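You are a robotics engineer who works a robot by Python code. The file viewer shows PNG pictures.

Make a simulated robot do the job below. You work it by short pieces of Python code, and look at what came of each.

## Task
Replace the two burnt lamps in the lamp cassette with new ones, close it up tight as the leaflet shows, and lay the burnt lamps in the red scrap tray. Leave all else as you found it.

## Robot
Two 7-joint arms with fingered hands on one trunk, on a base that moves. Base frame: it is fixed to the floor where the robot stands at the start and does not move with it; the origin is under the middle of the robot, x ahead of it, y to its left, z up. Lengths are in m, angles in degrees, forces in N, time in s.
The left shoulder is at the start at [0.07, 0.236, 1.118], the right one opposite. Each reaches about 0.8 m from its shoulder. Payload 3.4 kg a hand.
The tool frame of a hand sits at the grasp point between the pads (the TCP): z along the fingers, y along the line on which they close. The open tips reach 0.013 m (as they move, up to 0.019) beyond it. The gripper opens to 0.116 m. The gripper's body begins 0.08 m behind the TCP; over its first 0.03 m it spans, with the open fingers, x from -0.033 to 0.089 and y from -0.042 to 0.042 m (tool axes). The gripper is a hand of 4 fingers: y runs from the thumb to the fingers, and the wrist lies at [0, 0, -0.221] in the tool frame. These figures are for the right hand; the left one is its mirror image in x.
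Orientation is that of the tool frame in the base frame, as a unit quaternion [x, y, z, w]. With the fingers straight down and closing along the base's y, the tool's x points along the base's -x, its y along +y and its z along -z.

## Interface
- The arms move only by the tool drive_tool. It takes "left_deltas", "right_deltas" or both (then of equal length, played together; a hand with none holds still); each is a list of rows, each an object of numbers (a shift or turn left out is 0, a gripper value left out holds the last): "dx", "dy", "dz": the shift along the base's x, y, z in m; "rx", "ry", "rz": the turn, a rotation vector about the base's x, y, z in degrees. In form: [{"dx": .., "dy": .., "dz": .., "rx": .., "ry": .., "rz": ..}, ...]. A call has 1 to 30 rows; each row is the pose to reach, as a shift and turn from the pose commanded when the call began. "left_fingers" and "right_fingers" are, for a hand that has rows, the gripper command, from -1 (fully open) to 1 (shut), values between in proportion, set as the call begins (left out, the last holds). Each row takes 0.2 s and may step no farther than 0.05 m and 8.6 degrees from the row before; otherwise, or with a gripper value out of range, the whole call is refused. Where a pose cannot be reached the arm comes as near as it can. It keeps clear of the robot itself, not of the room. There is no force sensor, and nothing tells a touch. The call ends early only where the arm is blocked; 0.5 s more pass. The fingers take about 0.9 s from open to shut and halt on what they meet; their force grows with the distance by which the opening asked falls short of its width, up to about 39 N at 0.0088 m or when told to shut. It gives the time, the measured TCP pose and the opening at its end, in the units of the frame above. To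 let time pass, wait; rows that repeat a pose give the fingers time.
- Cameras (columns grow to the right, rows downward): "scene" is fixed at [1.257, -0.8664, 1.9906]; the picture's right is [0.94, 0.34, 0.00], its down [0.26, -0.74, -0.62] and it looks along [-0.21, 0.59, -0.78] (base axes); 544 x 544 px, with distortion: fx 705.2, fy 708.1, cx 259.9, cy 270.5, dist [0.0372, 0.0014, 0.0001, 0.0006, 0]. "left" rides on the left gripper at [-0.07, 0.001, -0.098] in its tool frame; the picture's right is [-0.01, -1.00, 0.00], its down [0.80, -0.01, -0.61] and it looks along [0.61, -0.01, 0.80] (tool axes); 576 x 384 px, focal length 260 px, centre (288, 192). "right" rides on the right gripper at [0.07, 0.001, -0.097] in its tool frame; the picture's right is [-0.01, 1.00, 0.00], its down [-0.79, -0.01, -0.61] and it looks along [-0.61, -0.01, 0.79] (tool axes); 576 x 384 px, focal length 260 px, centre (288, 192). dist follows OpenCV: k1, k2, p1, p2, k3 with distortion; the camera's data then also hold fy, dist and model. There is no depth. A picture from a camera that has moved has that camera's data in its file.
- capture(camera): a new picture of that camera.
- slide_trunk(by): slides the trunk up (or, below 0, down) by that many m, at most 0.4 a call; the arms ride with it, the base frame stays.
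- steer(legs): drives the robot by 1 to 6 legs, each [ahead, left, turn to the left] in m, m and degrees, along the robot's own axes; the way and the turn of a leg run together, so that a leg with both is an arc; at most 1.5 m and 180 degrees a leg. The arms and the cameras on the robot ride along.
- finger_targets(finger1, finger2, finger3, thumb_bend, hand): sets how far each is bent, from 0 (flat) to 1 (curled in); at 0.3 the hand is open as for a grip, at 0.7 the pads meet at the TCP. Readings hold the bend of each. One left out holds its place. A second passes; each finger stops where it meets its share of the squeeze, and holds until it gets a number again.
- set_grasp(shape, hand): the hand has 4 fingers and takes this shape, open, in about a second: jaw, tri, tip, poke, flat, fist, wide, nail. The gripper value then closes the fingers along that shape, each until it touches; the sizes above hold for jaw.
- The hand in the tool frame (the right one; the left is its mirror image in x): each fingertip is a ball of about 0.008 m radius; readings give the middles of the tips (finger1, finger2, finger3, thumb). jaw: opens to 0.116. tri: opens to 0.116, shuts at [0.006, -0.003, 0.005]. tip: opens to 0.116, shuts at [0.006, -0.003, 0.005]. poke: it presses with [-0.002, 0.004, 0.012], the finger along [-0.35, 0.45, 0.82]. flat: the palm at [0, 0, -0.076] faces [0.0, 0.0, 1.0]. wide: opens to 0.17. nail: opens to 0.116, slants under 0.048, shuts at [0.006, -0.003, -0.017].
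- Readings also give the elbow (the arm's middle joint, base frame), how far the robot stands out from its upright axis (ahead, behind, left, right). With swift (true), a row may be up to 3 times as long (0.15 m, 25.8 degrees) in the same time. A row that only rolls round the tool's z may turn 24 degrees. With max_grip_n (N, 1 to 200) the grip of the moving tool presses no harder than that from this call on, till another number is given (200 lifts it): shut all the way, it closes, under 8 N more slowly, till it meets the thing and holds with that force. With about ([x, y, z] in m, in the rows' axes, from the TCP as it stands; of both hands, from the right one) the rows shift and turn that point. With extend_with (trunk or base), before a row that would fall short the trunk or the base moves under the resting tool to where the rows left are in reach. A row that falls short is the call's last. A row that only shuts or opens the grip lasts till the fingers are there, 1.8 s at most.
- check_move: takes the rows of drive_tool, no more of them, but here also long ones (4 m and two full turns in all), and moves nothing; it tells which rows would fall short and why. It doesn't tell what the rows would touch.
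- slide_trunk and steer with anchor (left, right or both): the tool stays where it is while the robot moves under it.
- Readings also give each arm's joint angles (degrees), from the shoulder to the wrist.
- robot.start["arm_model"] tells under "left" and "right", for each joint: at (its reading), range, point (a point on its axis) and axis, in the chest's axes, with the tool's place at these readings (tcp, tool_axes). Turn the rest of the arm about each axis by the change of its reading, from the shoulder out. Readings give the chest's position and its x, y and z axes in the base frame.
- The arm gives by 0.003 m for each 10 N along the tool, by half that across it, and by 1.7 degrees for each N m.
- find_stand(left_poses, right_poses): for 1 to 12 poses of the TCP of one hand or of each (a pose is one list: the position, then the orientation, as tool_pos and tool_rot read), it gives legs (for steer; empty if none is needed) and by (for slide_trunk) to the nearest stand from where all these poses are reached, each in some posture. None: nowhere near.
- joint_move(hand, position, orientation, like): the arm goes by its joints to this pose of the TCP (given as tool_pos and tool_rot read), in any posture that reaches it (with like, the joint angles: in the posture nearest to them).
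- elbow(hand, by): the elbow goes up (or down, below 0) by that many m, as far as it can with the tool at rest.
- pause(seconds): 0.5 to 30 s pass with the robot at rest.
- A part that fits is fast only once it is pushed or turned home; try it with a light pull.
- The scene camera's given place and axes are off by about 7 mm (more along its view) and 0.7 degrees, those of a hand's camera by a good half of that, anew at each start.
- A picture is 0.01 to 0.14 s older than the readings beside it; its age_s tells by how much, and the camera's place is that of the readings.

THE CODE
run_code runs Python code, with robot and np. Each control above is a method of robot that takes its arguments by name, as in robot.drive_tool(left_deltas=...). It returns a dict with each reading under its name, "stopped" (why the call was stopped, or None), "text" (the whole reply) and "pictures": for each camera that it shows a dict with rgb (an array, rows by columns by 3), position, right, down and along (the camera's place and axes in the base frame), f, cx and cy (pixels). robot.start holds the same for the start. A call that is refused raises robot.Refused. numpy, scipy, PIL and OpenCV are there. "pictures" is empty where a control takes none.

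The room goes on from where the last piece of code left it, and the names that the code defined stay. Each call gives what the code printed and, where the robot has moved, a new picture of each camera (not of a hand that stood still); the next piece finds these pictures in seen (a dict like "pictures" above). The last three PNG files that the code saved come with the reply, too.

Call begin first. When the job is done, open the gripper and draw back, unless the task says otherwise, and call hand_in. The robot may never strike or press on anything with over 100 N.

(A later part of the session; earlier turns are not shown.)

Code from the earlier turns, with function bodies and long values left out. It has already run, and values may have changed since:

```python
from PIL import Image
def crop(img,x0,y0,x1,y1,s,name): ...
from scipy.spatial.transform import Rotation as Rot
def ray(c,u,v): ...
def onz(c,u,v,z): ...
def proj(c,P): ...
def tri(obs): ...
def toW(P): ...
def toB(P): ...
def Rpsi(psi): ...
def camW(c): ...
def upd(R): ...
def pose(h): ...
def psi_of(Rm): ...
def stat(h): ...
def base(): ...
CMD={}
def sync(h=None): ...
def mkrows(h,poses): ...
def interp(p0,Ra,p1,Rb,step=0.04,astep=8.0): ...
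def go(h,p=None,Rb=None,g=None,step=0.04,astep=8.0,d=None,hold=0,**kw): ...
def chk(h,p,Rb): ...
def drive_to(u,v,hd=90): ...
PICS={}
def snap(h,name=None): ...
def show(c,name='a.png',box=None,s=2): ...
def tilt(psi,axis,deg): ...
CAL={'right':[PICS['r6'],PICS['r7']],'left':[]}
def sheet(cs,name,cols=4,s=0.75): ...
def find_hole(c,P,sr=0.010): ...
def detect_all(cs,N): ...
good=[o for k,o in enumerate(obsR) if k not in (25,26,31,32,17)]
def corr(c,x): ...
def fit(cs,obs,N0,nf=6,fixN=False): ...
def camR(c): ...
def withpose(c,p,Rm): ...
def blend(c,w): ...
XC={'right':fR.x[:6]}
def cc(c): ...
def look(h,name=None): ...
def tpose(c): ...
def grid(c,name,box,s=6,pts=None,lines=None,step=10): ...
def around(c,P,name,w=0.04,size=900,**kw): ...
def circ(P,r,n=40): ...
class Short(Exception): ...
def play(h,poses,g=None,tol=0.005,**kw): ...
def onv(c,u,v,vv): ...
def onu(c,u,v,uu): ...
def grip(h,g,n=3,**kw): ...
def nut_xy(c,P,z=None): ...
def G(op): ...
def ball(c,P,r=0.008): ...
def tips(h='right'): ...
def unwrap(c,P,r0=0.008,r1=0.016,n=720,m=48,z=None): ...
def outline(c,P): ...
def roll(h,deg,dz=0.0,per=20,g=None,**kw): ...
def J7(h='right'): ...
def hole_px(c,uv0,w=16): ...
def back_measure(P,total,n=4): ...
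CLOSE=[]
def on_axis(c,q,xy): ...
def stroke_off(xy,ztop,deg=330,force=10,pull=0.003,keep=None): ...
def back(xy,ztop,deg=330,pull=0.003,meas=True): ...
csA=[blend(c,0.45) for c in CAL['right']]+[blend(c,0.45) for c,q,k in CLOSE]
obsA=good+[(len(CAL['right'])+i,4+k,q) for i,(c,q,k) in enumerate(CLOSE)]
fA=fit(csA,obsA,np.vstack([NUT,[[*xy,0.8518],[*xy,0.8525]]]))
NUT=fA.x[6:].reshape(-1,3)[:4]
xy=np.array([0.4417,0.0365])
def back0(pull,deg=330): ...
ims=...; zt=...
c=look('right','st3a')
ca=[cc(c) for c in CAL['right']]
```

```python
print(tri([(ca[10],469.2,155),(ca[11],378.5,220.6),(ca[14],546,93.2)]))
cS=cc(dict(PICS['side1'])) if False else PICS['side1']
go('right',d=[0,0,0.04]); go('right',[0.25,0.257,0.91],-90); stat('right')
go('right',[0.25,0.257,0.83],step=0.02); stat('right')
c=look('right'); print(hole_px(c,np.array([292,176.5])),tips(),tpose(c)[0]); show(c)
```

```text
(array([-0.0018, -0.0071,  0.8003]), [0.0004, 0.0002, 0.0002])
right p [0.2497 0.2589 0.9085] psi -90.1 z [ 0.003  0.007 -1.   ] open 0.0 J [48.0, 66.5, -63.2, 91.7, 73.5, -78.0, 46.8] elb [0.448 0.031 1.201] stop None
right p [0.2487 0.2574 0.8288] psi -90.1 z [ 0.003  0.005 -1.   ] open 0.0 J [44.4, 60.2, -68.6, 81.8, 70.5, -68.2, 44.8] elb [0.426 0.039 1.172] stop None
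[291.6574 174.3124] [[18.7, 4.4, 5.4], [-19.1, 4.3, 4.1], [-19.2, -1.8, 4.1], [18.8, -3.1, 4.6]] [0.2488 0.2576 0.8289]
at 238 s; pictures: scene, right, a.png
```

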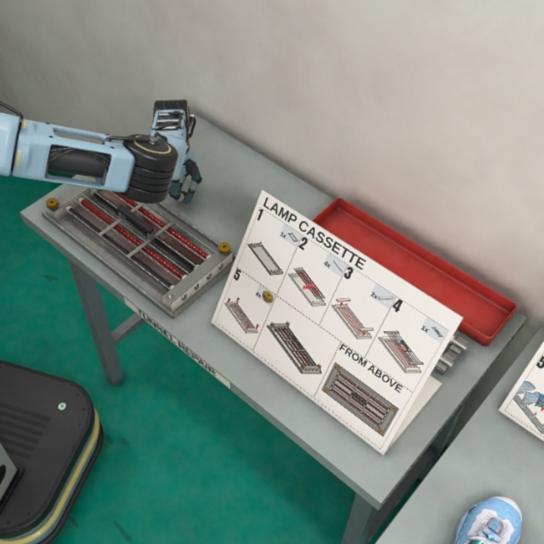

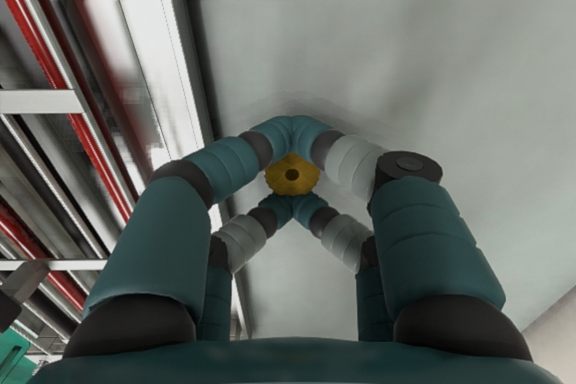

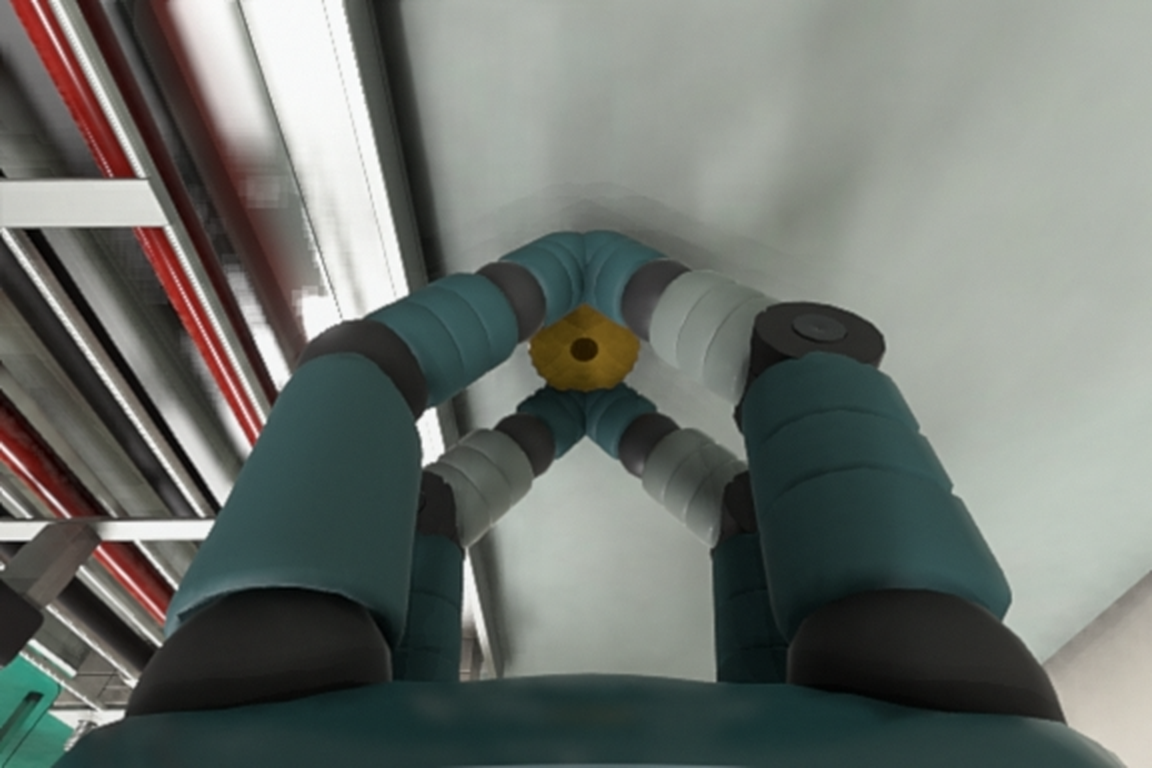

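```python
go('right',[0.25,0.257,0.8172],step=0.004)
c=look('right'); print(hole_px(c,np.array([292,176.5])),tips(),tpose(c)[0])
grip('right',G(0.02),n=3); c=look('right'); q=hole_px(c,np.array([292,176.5])); print(q,tips(),onz(c,*q,0.8163))
go('right',d=[0,0,0.04],step=0.01); c=look('right'); around(c,[0.25,0.257,0.81],'a.png')
```

```text
[291.4864 174.5945] [[18.7, 4.4, 5.4], [-19.1, 4.3, 4.1], [-19.2, -1.8, 4.1], [18.8, -3.1, 4.6]] [0.2484 0.2561 0.8173]
[290.2087 174.3782] [[19.0, 17.5, 5.0], [-18.8, 18.0, 5.0], [-19.1, -18.0, 3.4], [18.6, -18.1, 4.1]] [0.2476 0.256  0.8163]
at 242 s; pictures: scene, right, a.png
```

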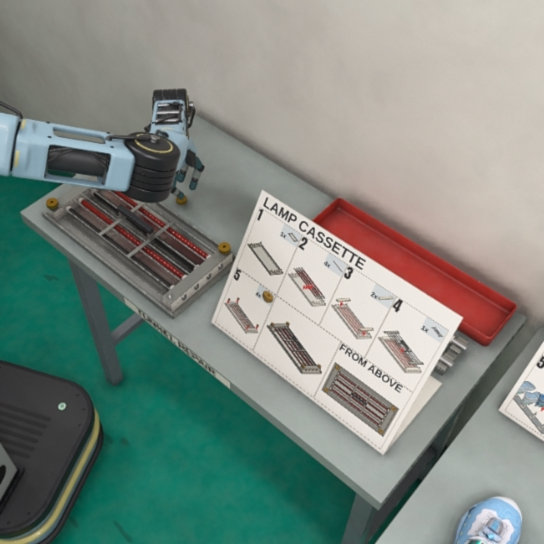

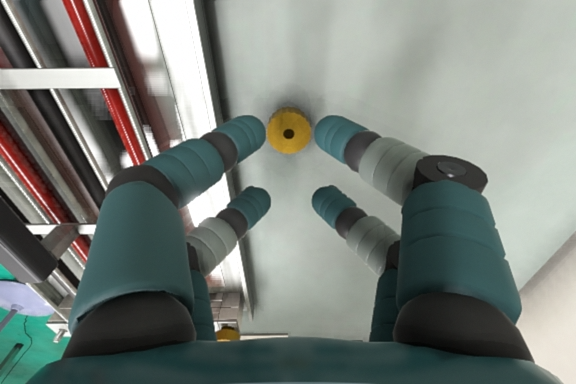

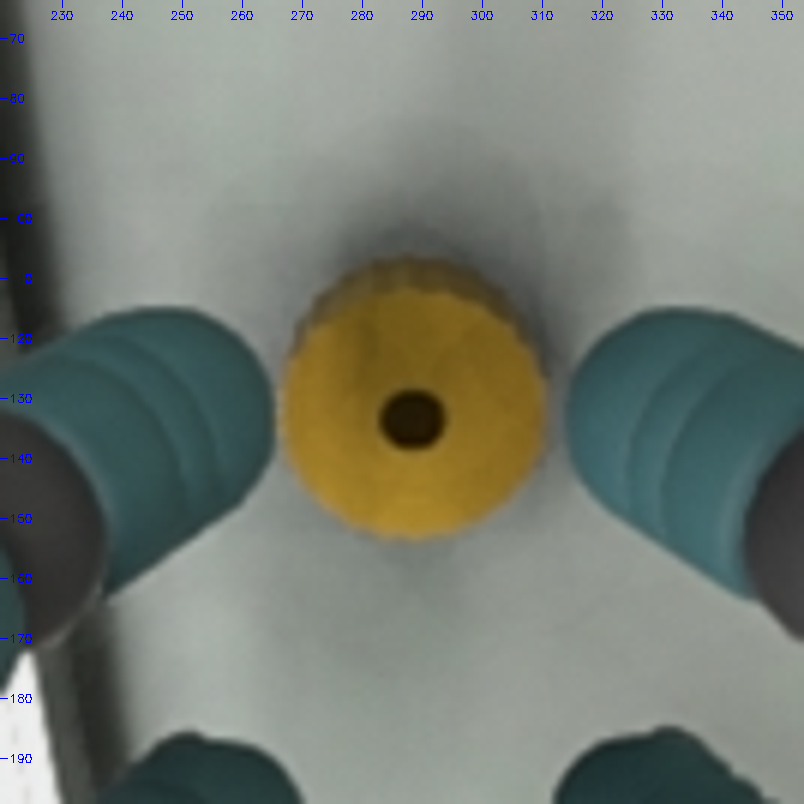

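```python
NUTPOS=[[0.2476,0.256]]
def roll_to_J7(target):
    for k in range(3):
        d=J7()-target
        if abs(d)<4: break
        roll('right',d,per=23)
def locate(P,n=3,span=240):
    oo=[]
    for k in range(n):
        if k: roll('right',-span/(n-1),per=23)
        c=look('right'); q=hole_px(c,proj(c,P)[0])
        if q is not None: oo.append((c,*q))
    Q,e=tri(oo); print('located',Q,e,'J7',J7()); return Q
def unscrew(xy,zt,deg=320,nmax=9,first=True,test_from=4):
    ims=[]
    for it in range(nmax):
        roll_to_J7(deg/2-2) if it==0 else None
        if it==0 and first:
            go('right',[xy[0],xy[1],zt],step=0.01); grip('right',1.0,n=4,max_grip_n=30); roll('right',40,per=8)
            grip('right',G(0.025),n=2); roll('right',-40,per=23)
        if it+1<test_from:
            go('right',[xy[0],xy[1],zt-0.001],step=0.01); grip('right',1.0,n=4,max_grip_n=10); roll('right',deg,dz=0.0007,per=20)
            c1=look('right'); print(it,hole_px(c1,np.array([292,176.5])),J7()); zt+=0.0008*deg/360
            grip('right',G(0.03),n=2); roll('right',-deg,per=23)
        else:
            c1,c2,sh=stroke_off(xy,zt-0.0013,deg=deg,pull=0.005); zt+=0.0008*deg/360
            if abs(sh[1])<1.0: print('free at stroke',it+1); return True
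            back0(0.005,deg)
    return False
go('right',d=[0,0,0.06]); go('right',[0.13,0.10,0.93],-60,g=G(0.03)); go('right',[0.072,0.038,0.90]); stat('right')
roll_to_J7(-90); go('right',[0.072,0.038,0.868],step=0.015); stat('right')
Q=locate(NUT[0]); stat('right')
```

```text
right p [0.0718 0.0368 0.9015] psi -60.4 z [ 0.     0.004 -1.   ] open 0.0297 J [46.6, 48.3, -77.3, 125.4, 55.0, -89.2, 68.0] elb [0.381 0.05  1.144] stop None
right p [0.0695 0.0372 0.8678] psi 103.7 z [-0.002 -0.007 -1.   ] open 0.0297 J [63.2, 46.7, -99.7, 120.5, 58.8, -75.3, -90.6] elb [0.36  0.08  1.179] stop None
located [0.0716 0.0378 0.8492] [0.0004, 0.0002, 0.0005] J7 135.7
right p [0.071  0.0381 0.8671] psi -136.6 z [ 0.003 -0.003 -1.   ] open 0.0297 J [28.9, 42.9, -63.2, 120.3, 44.6, -93.1, 135.7] elb [0.375 0.013 1.096] stop None
at 253 s; pictures: scene, right
```

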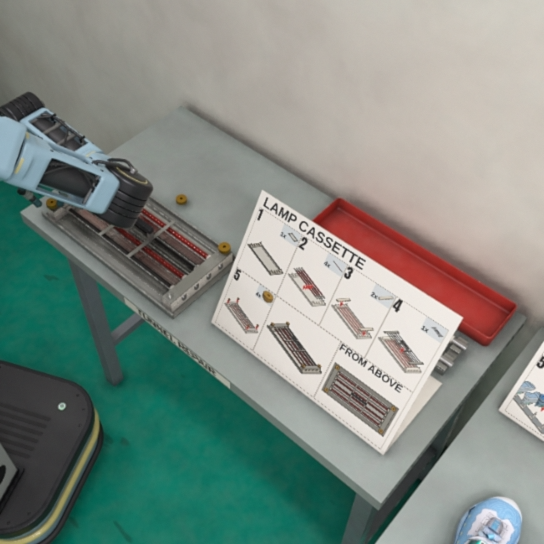

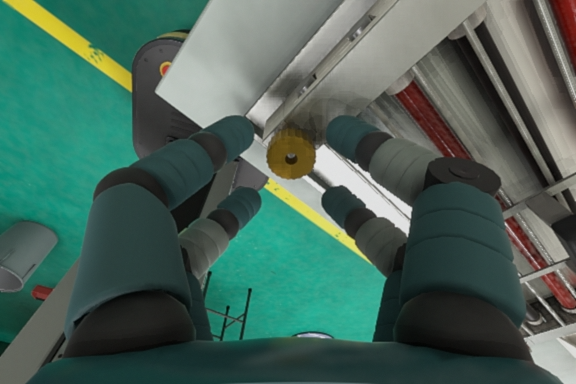

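```python
ok=unscrew(np.array([0.0725,0.0382]),0.8494); stat('right')
c=look('right'); print(hole_px(c,np.array([292,176.5])),tips())
```

```text
0 [292.2131 179.5169] -144.9
1 [292.0073 178.6807] -145.1
2 [293.9001 179.0121] -144.7
q [291.6237 178.7743] shift [ 0.0131 -4.3633] ztool 0.8503 0.8549 znut 0.8531 0.8542 [[7.3, 4.3], [5.3, 4.3], [-6.1, 4.7], [-4.5, 4.5]]
q [291.6201 180.2819] shift [-0.7721 -1.6704] ztool 0.8524 0.8548 znut 0.8573 0.8568 [[5.1, 4.1], [2.8, 2.5], [-5.4, 3.6], [-2.9, 3.3]]
q [289.9406 181.8063] shift [ 1.17   -1.7738] ztool 0.8532 0.8567 znut 0.8585 0.8587 [[6.7, 4.6], [2.3, 4.1], [-5.2, 5.2], [-2.3, 4.0]]
q [289.5968 181.1417] shift [ 0.1732 -1.5167] ztool 0.8542 0.8574 znut 0.8579 0.8601 [[1.5, 2.2], [5.8, 4.3], [-5.6, 4.3], [-5.4, 4.6]]
q [289.1475 179.6072] shift [-1.1407 -1.8224] ztool 0.8536 0.8594 znut 0.8563 0.8599 [[4.5, 3.7], [2.1, 3.2], [-5.6, 5.0], [-5.0, 2.3]]
Traceback (most recent call last):
  File "code33", line 2, in <module>
    ok=unscrew(np.array([0.0725,0.0382]),0.8494); stat('right')
  File "code32", line 27, in unscrew
    c1,c2,sh=stroke_off(xy,zt-0.0013,deg=deg,pull=0.005); zt+=0.0008*deg/360
             ~~~~~~~~~~^^^^^^^^^^^^^^^^^^^^^^^^^^^^^^^^^
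  File "code25", line 13, in stroke_off
    c2=look('right'); q2=hole_px(c2,q1)
                         ~~~~~~~^^^^^^^
  File "code24", line 3, in hole_px
    x0,y0=int(uv0[0])-w,int(uv0[1])-w; S=4
              ~~~^^^
TypeError: 'NoneType' object is not subscriptable
at 368 s; pictures: scene, right
```

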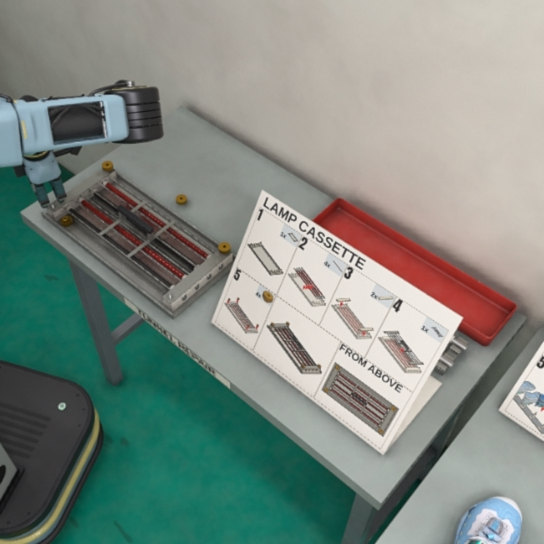

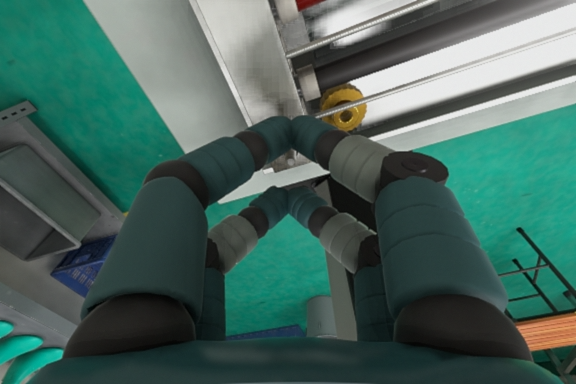

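```python
sync(); stat('right')
go('right',d=[0,0,0.03],step=0.01); grip('right',G(0.06))
go('right',[0.10,0.05,0.90],0); c=look('right','f1'); 
go('right',[0.10,0.0,0.88],0); c2=look('right','f2'); 
show(c,'a.png',(190,20,400,200),5); show(c2,'b.png',(190,60,400,240),5)
```

```text
right p [0.0719 0.0384 0.8595] psi 161.2 z [-0.001 -0.001 -1.   ] open 0.0001 J [73.0, 44.6, -111.5, 119.6, 61.2, -68.3, -144.5] elb [0.348 0.094 1.204] stop None
at 376 s; pictures: scene, right, a.png, b.png
```

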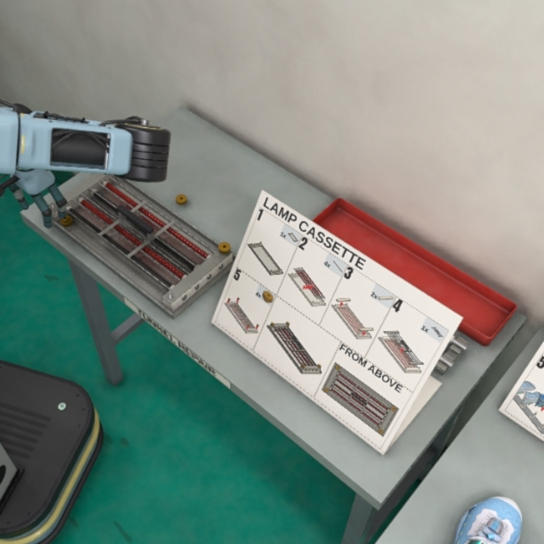

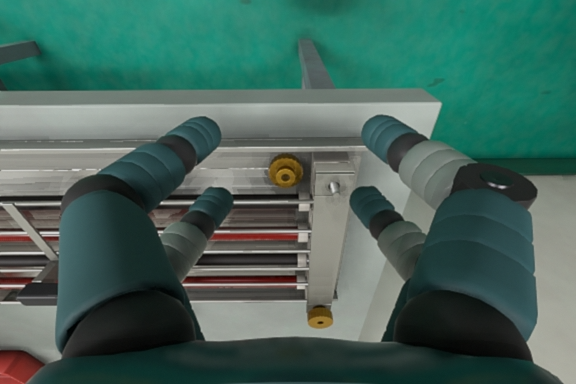

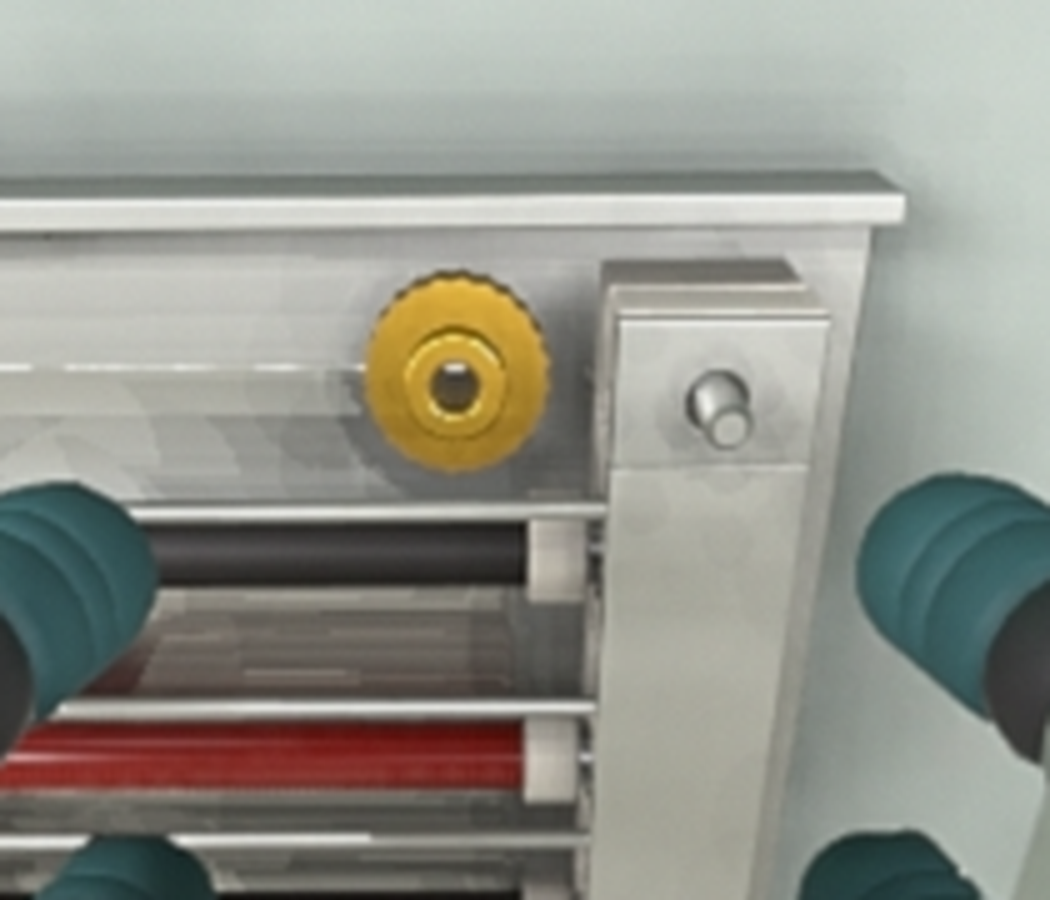

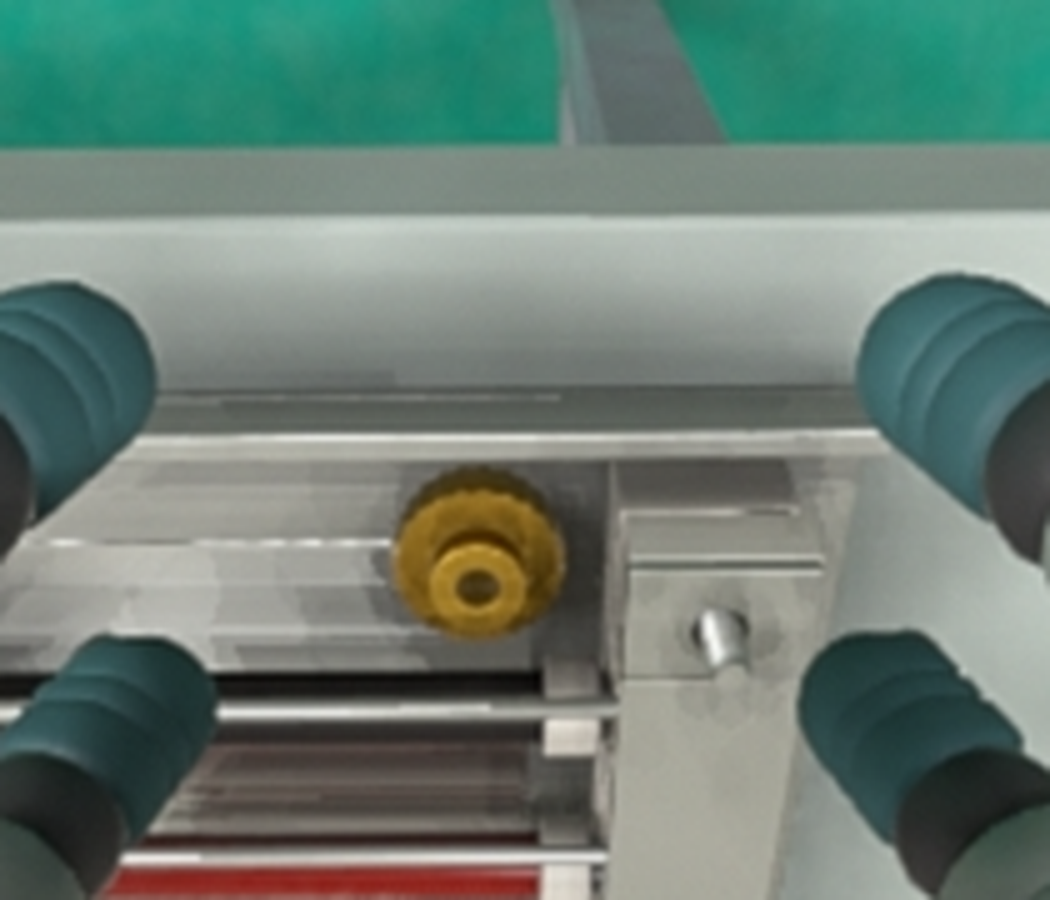

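```python
f=lambda X,Y,x0,y0,s:(x0+X/s-0.5,y0+Y/s-0.5)
c,c2=PICS['f1'],PICS['f2']
print('stud top',onz(c,*f(731,430,190,20,5),0.8435))
print('guard hole',onz(c,*f(718,402,190,20,5),0.8337))
print('fallen nut',tri([(c,*f(456,387,190,20,5)),(c2,*f(477,587,190,60,5))]))
print('rail corner',tri([(c,*f(906,196,190,20,5)),(c2,*f(890,430,190,60,5))]))
go('right',[0.255,0.06,0.98],0); upd(robot.set_grasp(shape='wide',hand='right')); c=look('right','ov1')
for j in (1,3): print(j,nut_xy(c,NUT[j]),NUT[j])
grid(c,'a.png',(0,0,576,260),3,lines=[circ([*NUT[j][:2],0.8435],0.0025) for j in (0,2)],step=20)
```

```text
stud top [0.0726 0.0366 0.8435]
guard hole [0.0728 0.0365 0.8337]
fallen nut (array([0.1053, 0.0381, 0.8218]), [0.0005, 0.0005])
rail corner (array([0.0479, 0.0169, 0.8154]), [0.0004, 0.0004])
1 [0.084  0.1884 0.85  ] [0.0726 0.1974 0.85  ]
3 [0.4296 0.189  0.8494] [0.4424 0.1964 0.8494]
at 379 s; pictures: scene, right, a.png
```

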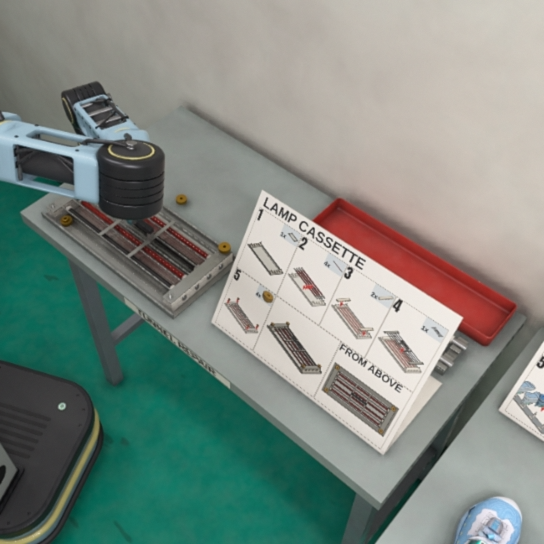

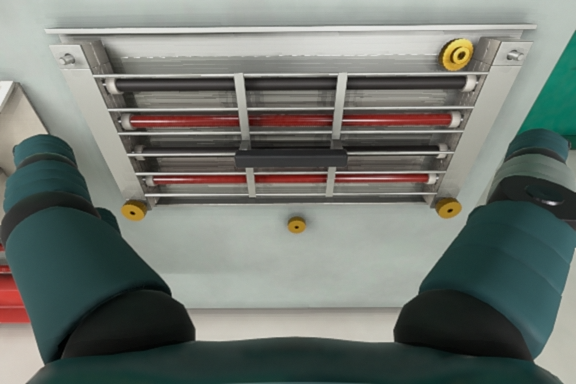

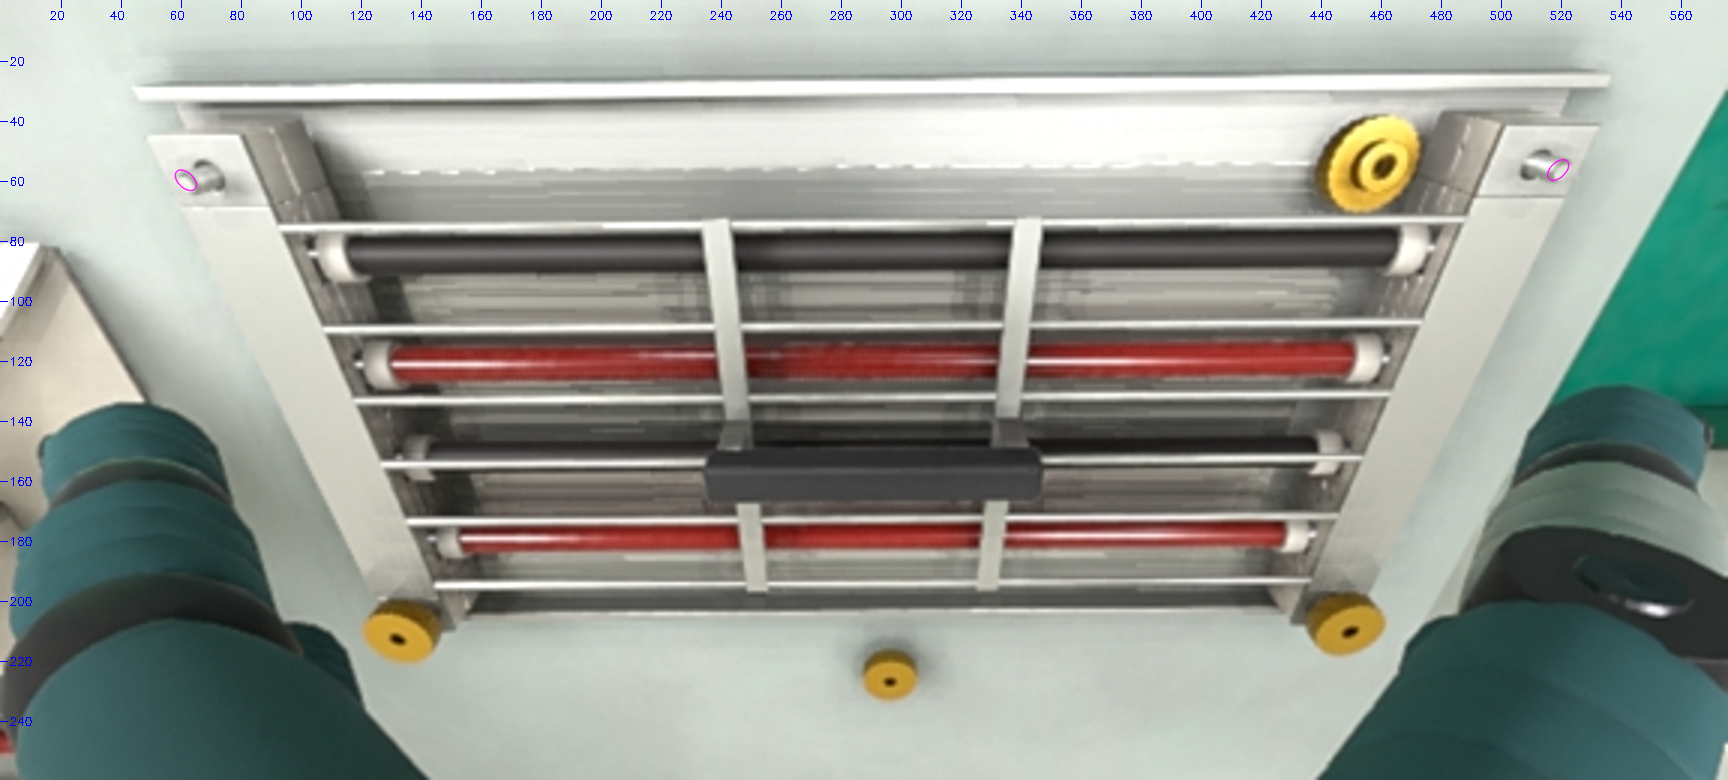

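```python
print(onz(c,449.5,210,0.8495),onz(c,132,212.3,0.8495))
QN=np.array([292,176.5])
def unscrew2(xy,zt,deg=320,nplain=5,j0=158,cmdoff=(0,0)):
    cx,cy=np.array(xy)+cmdoff
    roll_to_J7(j0)
    go('right',[cx,cy,zt],step=0.01); grip('right',1.0,n=4,max_grip_n=30); roll('right',40,per=8)
    grip('right',G(0.025),n=2); roll('right',-40,per=23)
    for it in range(nplain):
        go('right',[cx,cy,zt+0.0003],step=0.01); grip('right',1.0,n=4,max_grip_n=10); roll('right',deg,dz=0.0007,per=20)
        c1=look('right'); q=hole_px(c1,QN); zn=on_axis(c1,q,xy); zt=min(zt+0.0008*deg/360,0.8532)
        print(it,q,zn,tpose(c1)[0],J7())
        if zn[2]>0.8565:
            print('riding high'); return 'high'
        grip('right',G(0.03),n=2); roll('right',-deg,per=23)
    return 'ready'
def last_stroke(xy,deg=320,cmdoff=(0,0),zt=0.8532):
    cx,cy=np.array(xy)+cmdoff
    go('right',[cx,cy,zt-0.0003],step=0.01); grip('right',1.0,n=4,max_grip_n=10); roll('right',deg-110,dz=0.0005,per=20)
    roll('right',110,dz=0.008,per=8)
    c1=look('right'); q=hole_px(c1,QN); print('after lift',q,tpose(c1)[0])
    go('right',d=[0,0,0.008],step=0.004)
    c1=look('right'); q=hole_px(c1,QN); print('after lift',q,tpose(c1)[0]); return q
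def put_nut(u,v,psi=-90):
    go('right',d=[0,0,0.03],step=0.015)
    d=(psi-psi_of(CMD['right'][1])+180)%360-180
    if J7()-d>165: d+=360
    if J7()-d<-165: d-=360
    roll('right',d,per=23)
    go('right',[u,v,0.895]); go('right',[u,v,0.828],step=0.02)
    c=look('right'); q=hole_px(c,QN); dz=(q[1]-176.2)/1.25/1000; print('in hand',q,dz)
    go('right',[u,v,0.8163-dz],step=0.004)
    grip('right',G(0.02),n=3); go('right',d=[0,0,0.04],step=0.01); c=look('right'); q=hole_px(c,proj(c,[u,v,0.8163])[0]); P=onz(c,*q,0.8163); print('put',P); NUTPOS.append(P[:2].tolist()); return c
upd(robot.set_grasp(shape='jaw',hand='right'))
go('right',[0.0726,0.1970,0.92],0,g=G(0.03)); roll_to_J7(-90); go('right',[0.0726,0.1970,0.868],step=0.015); stat('right')
Q=locate(NUT[1]); stat('right')
```

```text
[0.072  0.1978 0.8495] [0.4415 0.1966 0.8495]
right p [0.0726 0.1974 0.8686] psi 74.5 z [ 0.004 -0.004 -1.   ] open 0.0286 J [67.7, 43.1, -93.6, 89.9, 73.3, -71.8, -90.8] elb [0.341 0.091 1.194] stop None
located [0.0721 0.1969 0.8485] [0.0002, 0.0004, 0.0003] J7 145.6
right p [0.0726 0.1981 0.8675] psi -165.6 z [ 0.009 -0.    -1.   ] open 0.0286 J [52.1, 41.7, -72.4, 90.2, 62.0, -81.7, 145.6] elb [0.344 0.07  1.147] stop None
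at 388 s; pictures: scene, right
```

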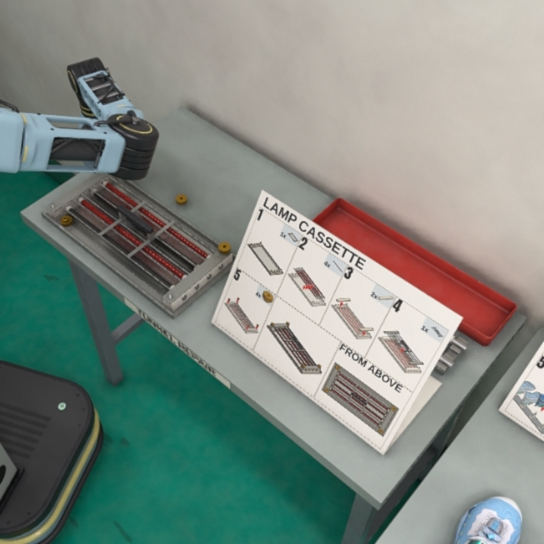

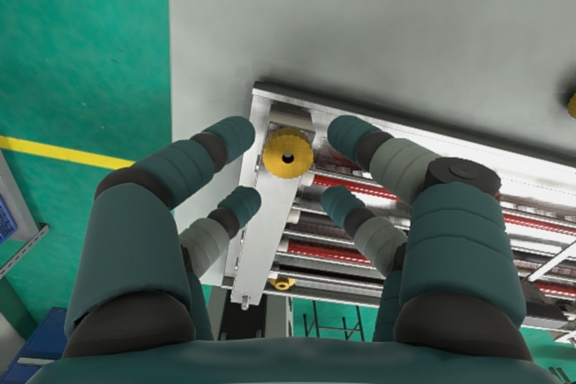

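```python
xy=np.array([0.0721,0.1970]); r_=unscrew2(xy,0.8490,cmdoff=(0,-0.0004)); print(r_); stat('right')
```

```text
0 [289.1185 176.7374] [0.0725 0.1967 0.8504] [0.0727 0.1958 0.8496] -157.6
1 [290.6947 176.7381] [0.0715 0.1974 0.8516] [0.0715 0.1973 0.8515] -157.8
2 [289.2289 175.6259] [0.0718 0.1973 0.8531] [0.0719 0.1963 0.853 ] -157.6
3 [288.3831 176.4326] [0.0715 0.1974 0.8538] [0.0719 0.1962 0.853 ] -157.7
4 [292.2211 176.6037] [0.0725 0.1967 0.8552] [0.0712 0.196  0.8535] -158.0
ready
right p [0.0713 0.1964 0.855 ] psi -177.7 z [ 0.003 -0.002 -1.   ] open 0.0312 J [51.1, 40.7, -72.8, 88.6, 61.4, -80.1, 157.3] elb [0.339 0.064 1.144] stop None
at 450 s; pictures: scene, right
```

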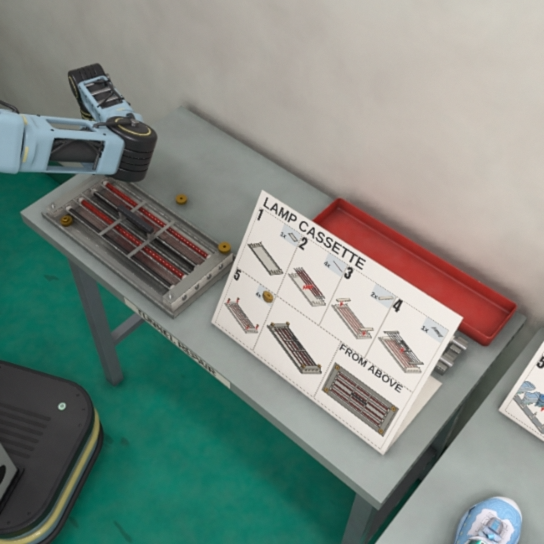

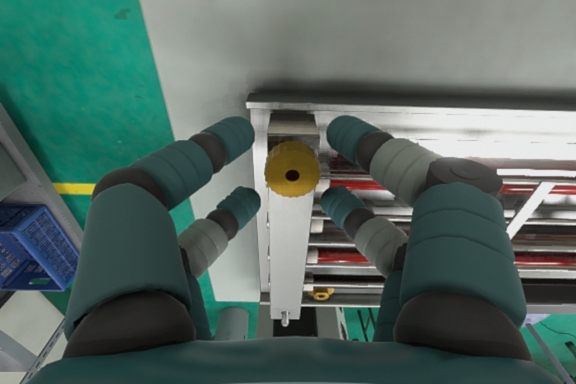

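```python
Q=locate(np.array([*xy,0.8545]),n=4,span=-270); roll('right',-270,per=23)
q=last_stroke(xy,cmdoff=(0,-0.0002),zt=Q[2]-0.0005)
```

```text
located [0.0715 0.1967 0.8523] [0.0008, 0.0003, 0.0007, 0.0006] J7 -108.2
after lift [286.8503 175.7307] [0.0711 0.1963 0.8605]
after lift [289.6635 175.6849] [0.0724 0.1959 0.8686]
at 468 s; pictures: scene, right
```

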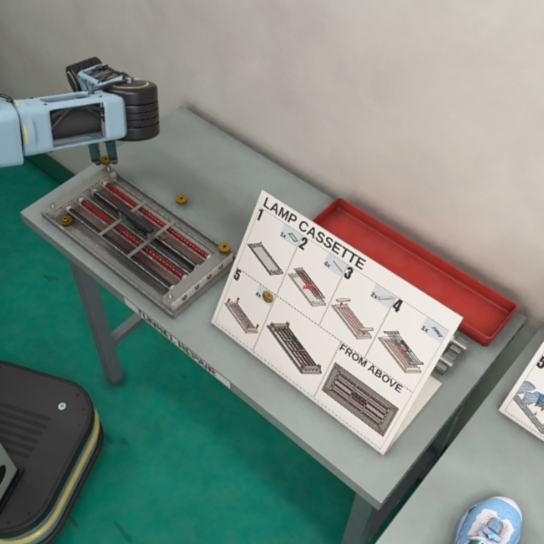

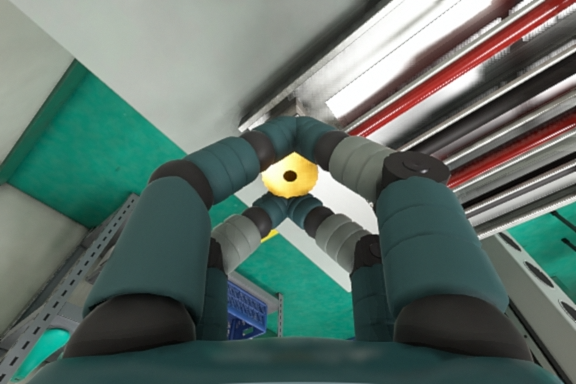

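```python
c=put_nut(0.195,0.257); stat('right'); show(c)
```

```text
in hand [289.0237 174.1485] -0.0016412375249500884
put [0.1934 0.2524 0.8163]
right p [0.1944 0.2565 0.8574] psi -89.7 z [ 0.003  0.005 -1.   ] open 0.0207 J [59.7, 56.9, -83.9, 84.5, 74.7, -69.1, 53.0] elb [0.406 0.062 1.194] stop None
at 478 s; pictures: scene, right, a.png
```

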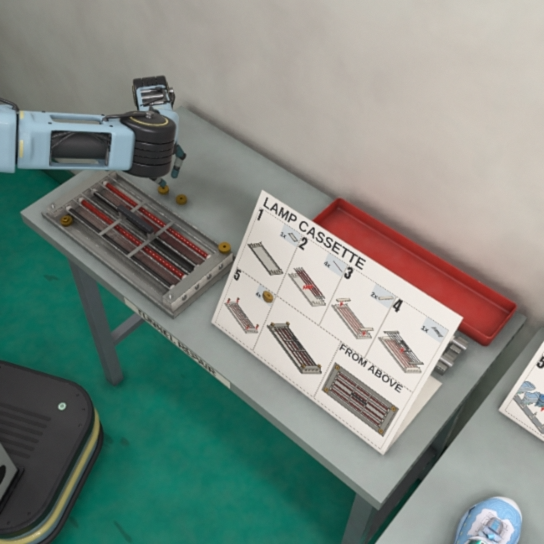

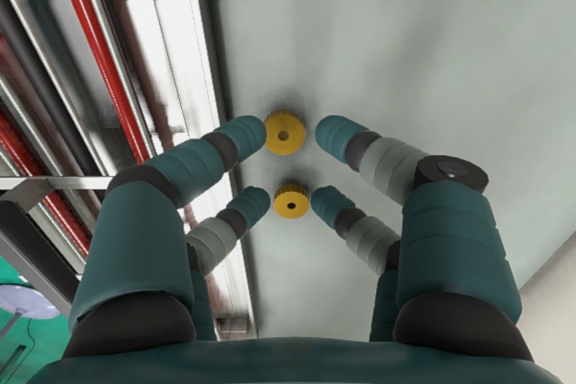

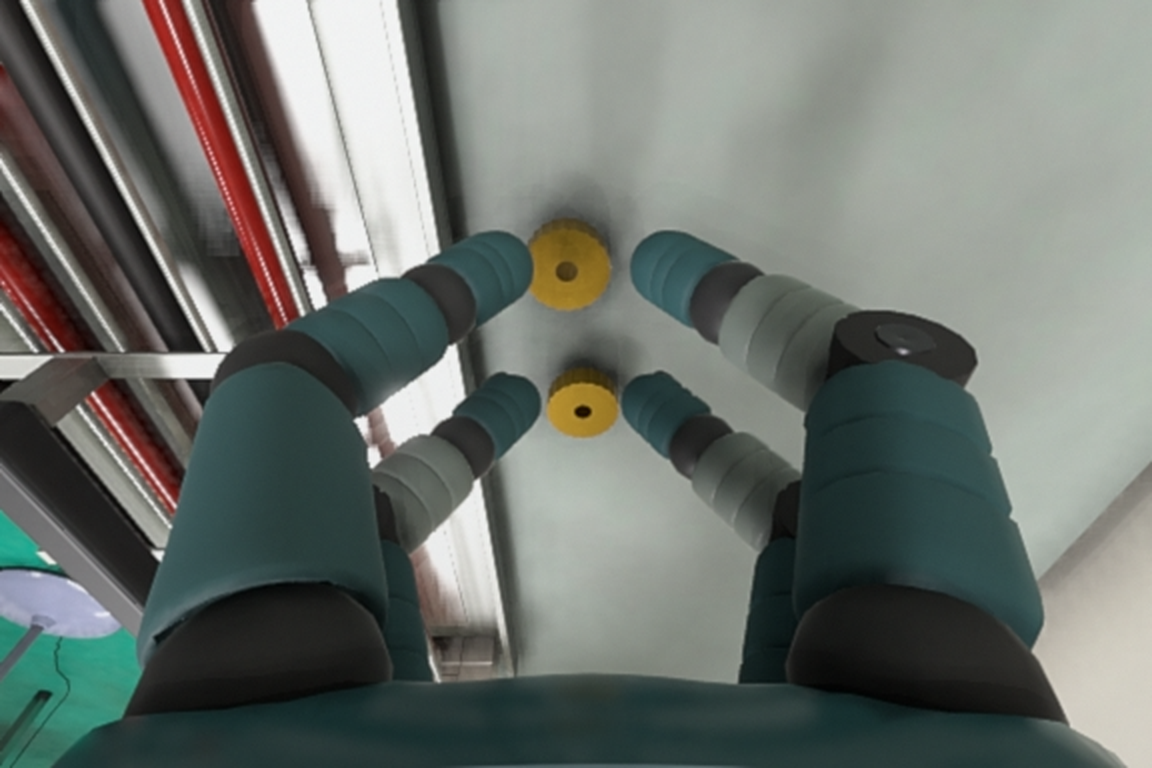

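```python
upd(robot.pause(seconds=1.0)); c=look('right'); i1=around(c,[0.1935,0.2524,0.812],None,w=0.025,size=600)
go('right',[0.19,0.20,0.90]); go('right',[0.21,0.21,0.885],0); c=look('right'); i2=around(c,[0.22,0.2524,0.812],'b.png',w=0.05,size=900)
Image.fromarray(i1).save('a.png')
```

```text
at 483 s; pictures: scene, right, b.png, a.png
```

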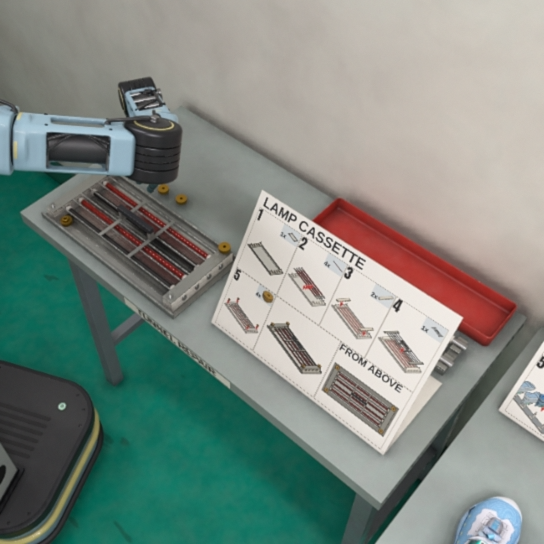

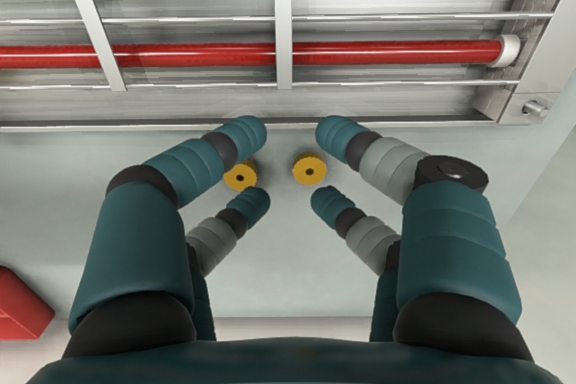

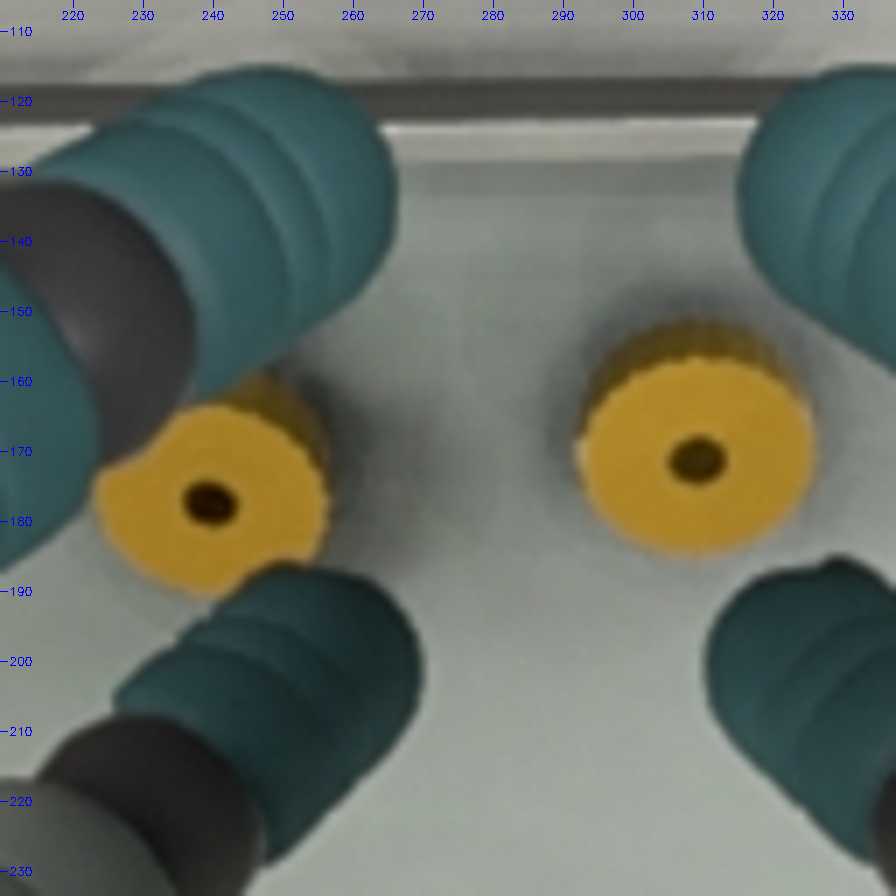

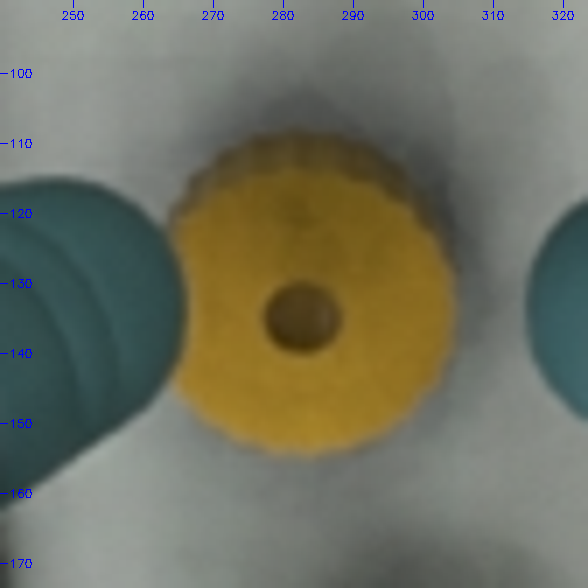

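```python
NUTPOS[1]=onz(c,309.2,171.3,0.8163)[:2].tolist(); print(NUTPOS)
go('right',[0.25,0.197,0.92],-10); go('right',[0.38,0.197,0.90],-20,g=G(0.03)); stat('right')
go('right',[0.42,0.1965,0.875],-20,step=0.02); stat('right')
sc=snap('scene'); show(sc,'a.png',(120,80,340,300),4)
```

```text
[[0.2476, 0.256], [0.19356932821396244, 0.25098768379038877]]
right p [0.381  0.1935 0.8992] psi -19.6 z [-0.009  0.003 -1.   ] open 0.0304 J [56.6, 92.9, -86.3, 103.7, 84.5, -60.4, -34.6] elb [ 0.516 -0.038  1.272] stop None
right p [0.4213 0.1926 0.8744] psi -20.1 z [-0.01  -0.002 -1.   ] open 0.0304 J [53.7, 93.0, -88.5, 96.8, 88.0, -54.9, -42.0] elb [ 0.514 -0.04   1.27 ] stop None
at 487 s; pictures: scene, right, a.png
```

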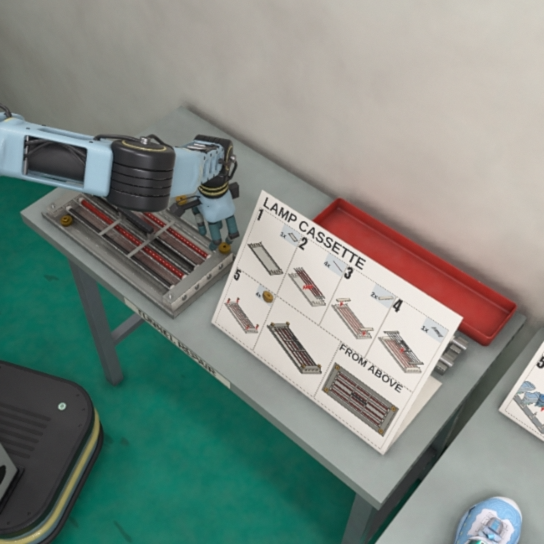

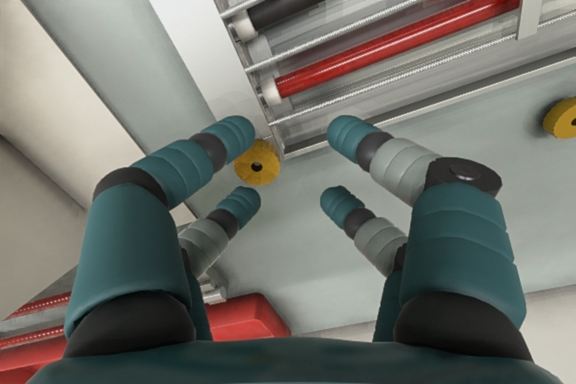

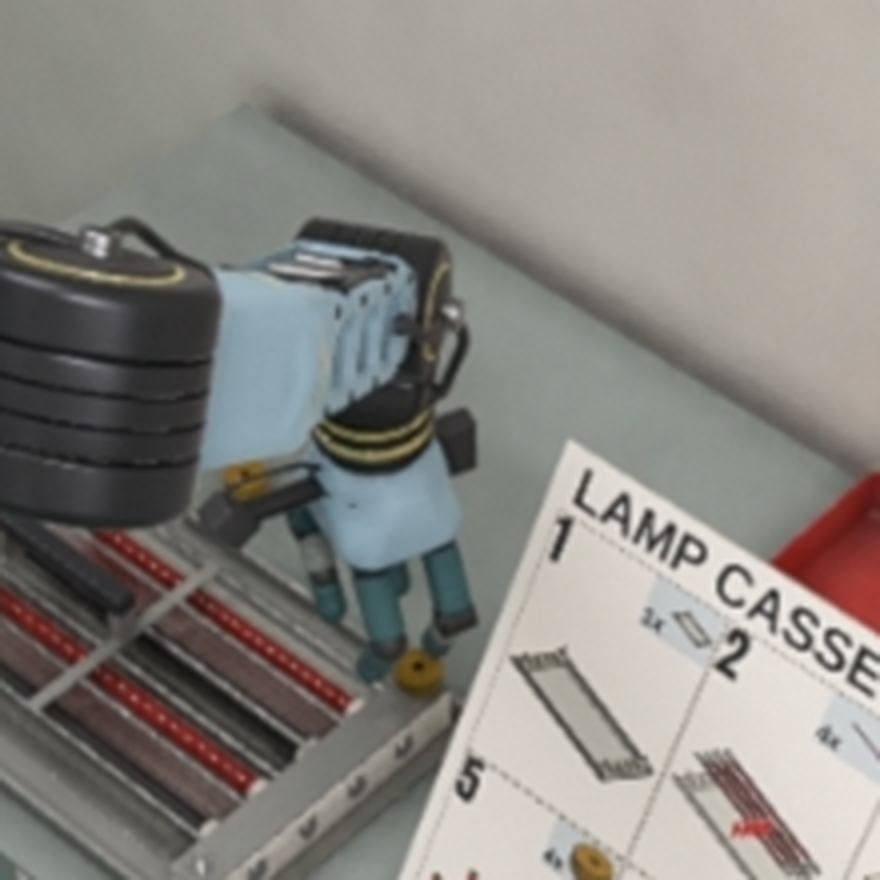

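```python
def mpose(h='right'):
    c=look(h); return tpose(c)+(c,)
def fine(p=None,Rb=None,h='right',tol=0.0007,n=3,verbose=True):
    if p is None: p=CMD[h][0].copy()
    if Rb is None: Rb=CMD[h][1]
    elif not isinstance(Rb,Rot): Rb=Rpsi(Rb)
    p=np.array(p,float)
    for k in range(n+1):
        pm,Rm,c=mpose(h); e=p-pm; ea=np.degrees((Rb*Rm.inv()).magnitude())
        if (np.abs(e).max()<tol and ea<0.3) or k==n: break
        CMD[h]=(pm,Rm); go(h,p,Rb,step=0.01)
    if verbose: print('fine',k,(e*1000).round(1),round(ea,2))
    return c
go('right',[0.42,0.1965,0.875],-100,astep=8); fine()
go('right',[0.4422,0.1965,0.868],step=0.01); fine()
roll('right',85,per=23)
Q=locate(NUT[3],n=3,span=190); stat('right')
sc=snap('scene'); show(sc,'a.png',(120,80,340,300),4)
```

```text
fine 3 [ 0.   0.5 -0.5] 0.44
fine 3 [ 0.1 -0.9  0.7] 0.46
located [0.4419 0.1975 0.849 ] [0.0006, 0.0007, 0.0002] J7 139.0
right p [0.4418 0.1973 0.8678] psi 154.9 z [-0.    -0.003 -1.   ] open 0.0305 J [40.3, 92.9, -77.1, 93.0, 90.6, -53.3, 139.0] elb [ 0.516 -0.038  1.27 ] stop None
at 498 s; pictures: scene, right, a.png
```

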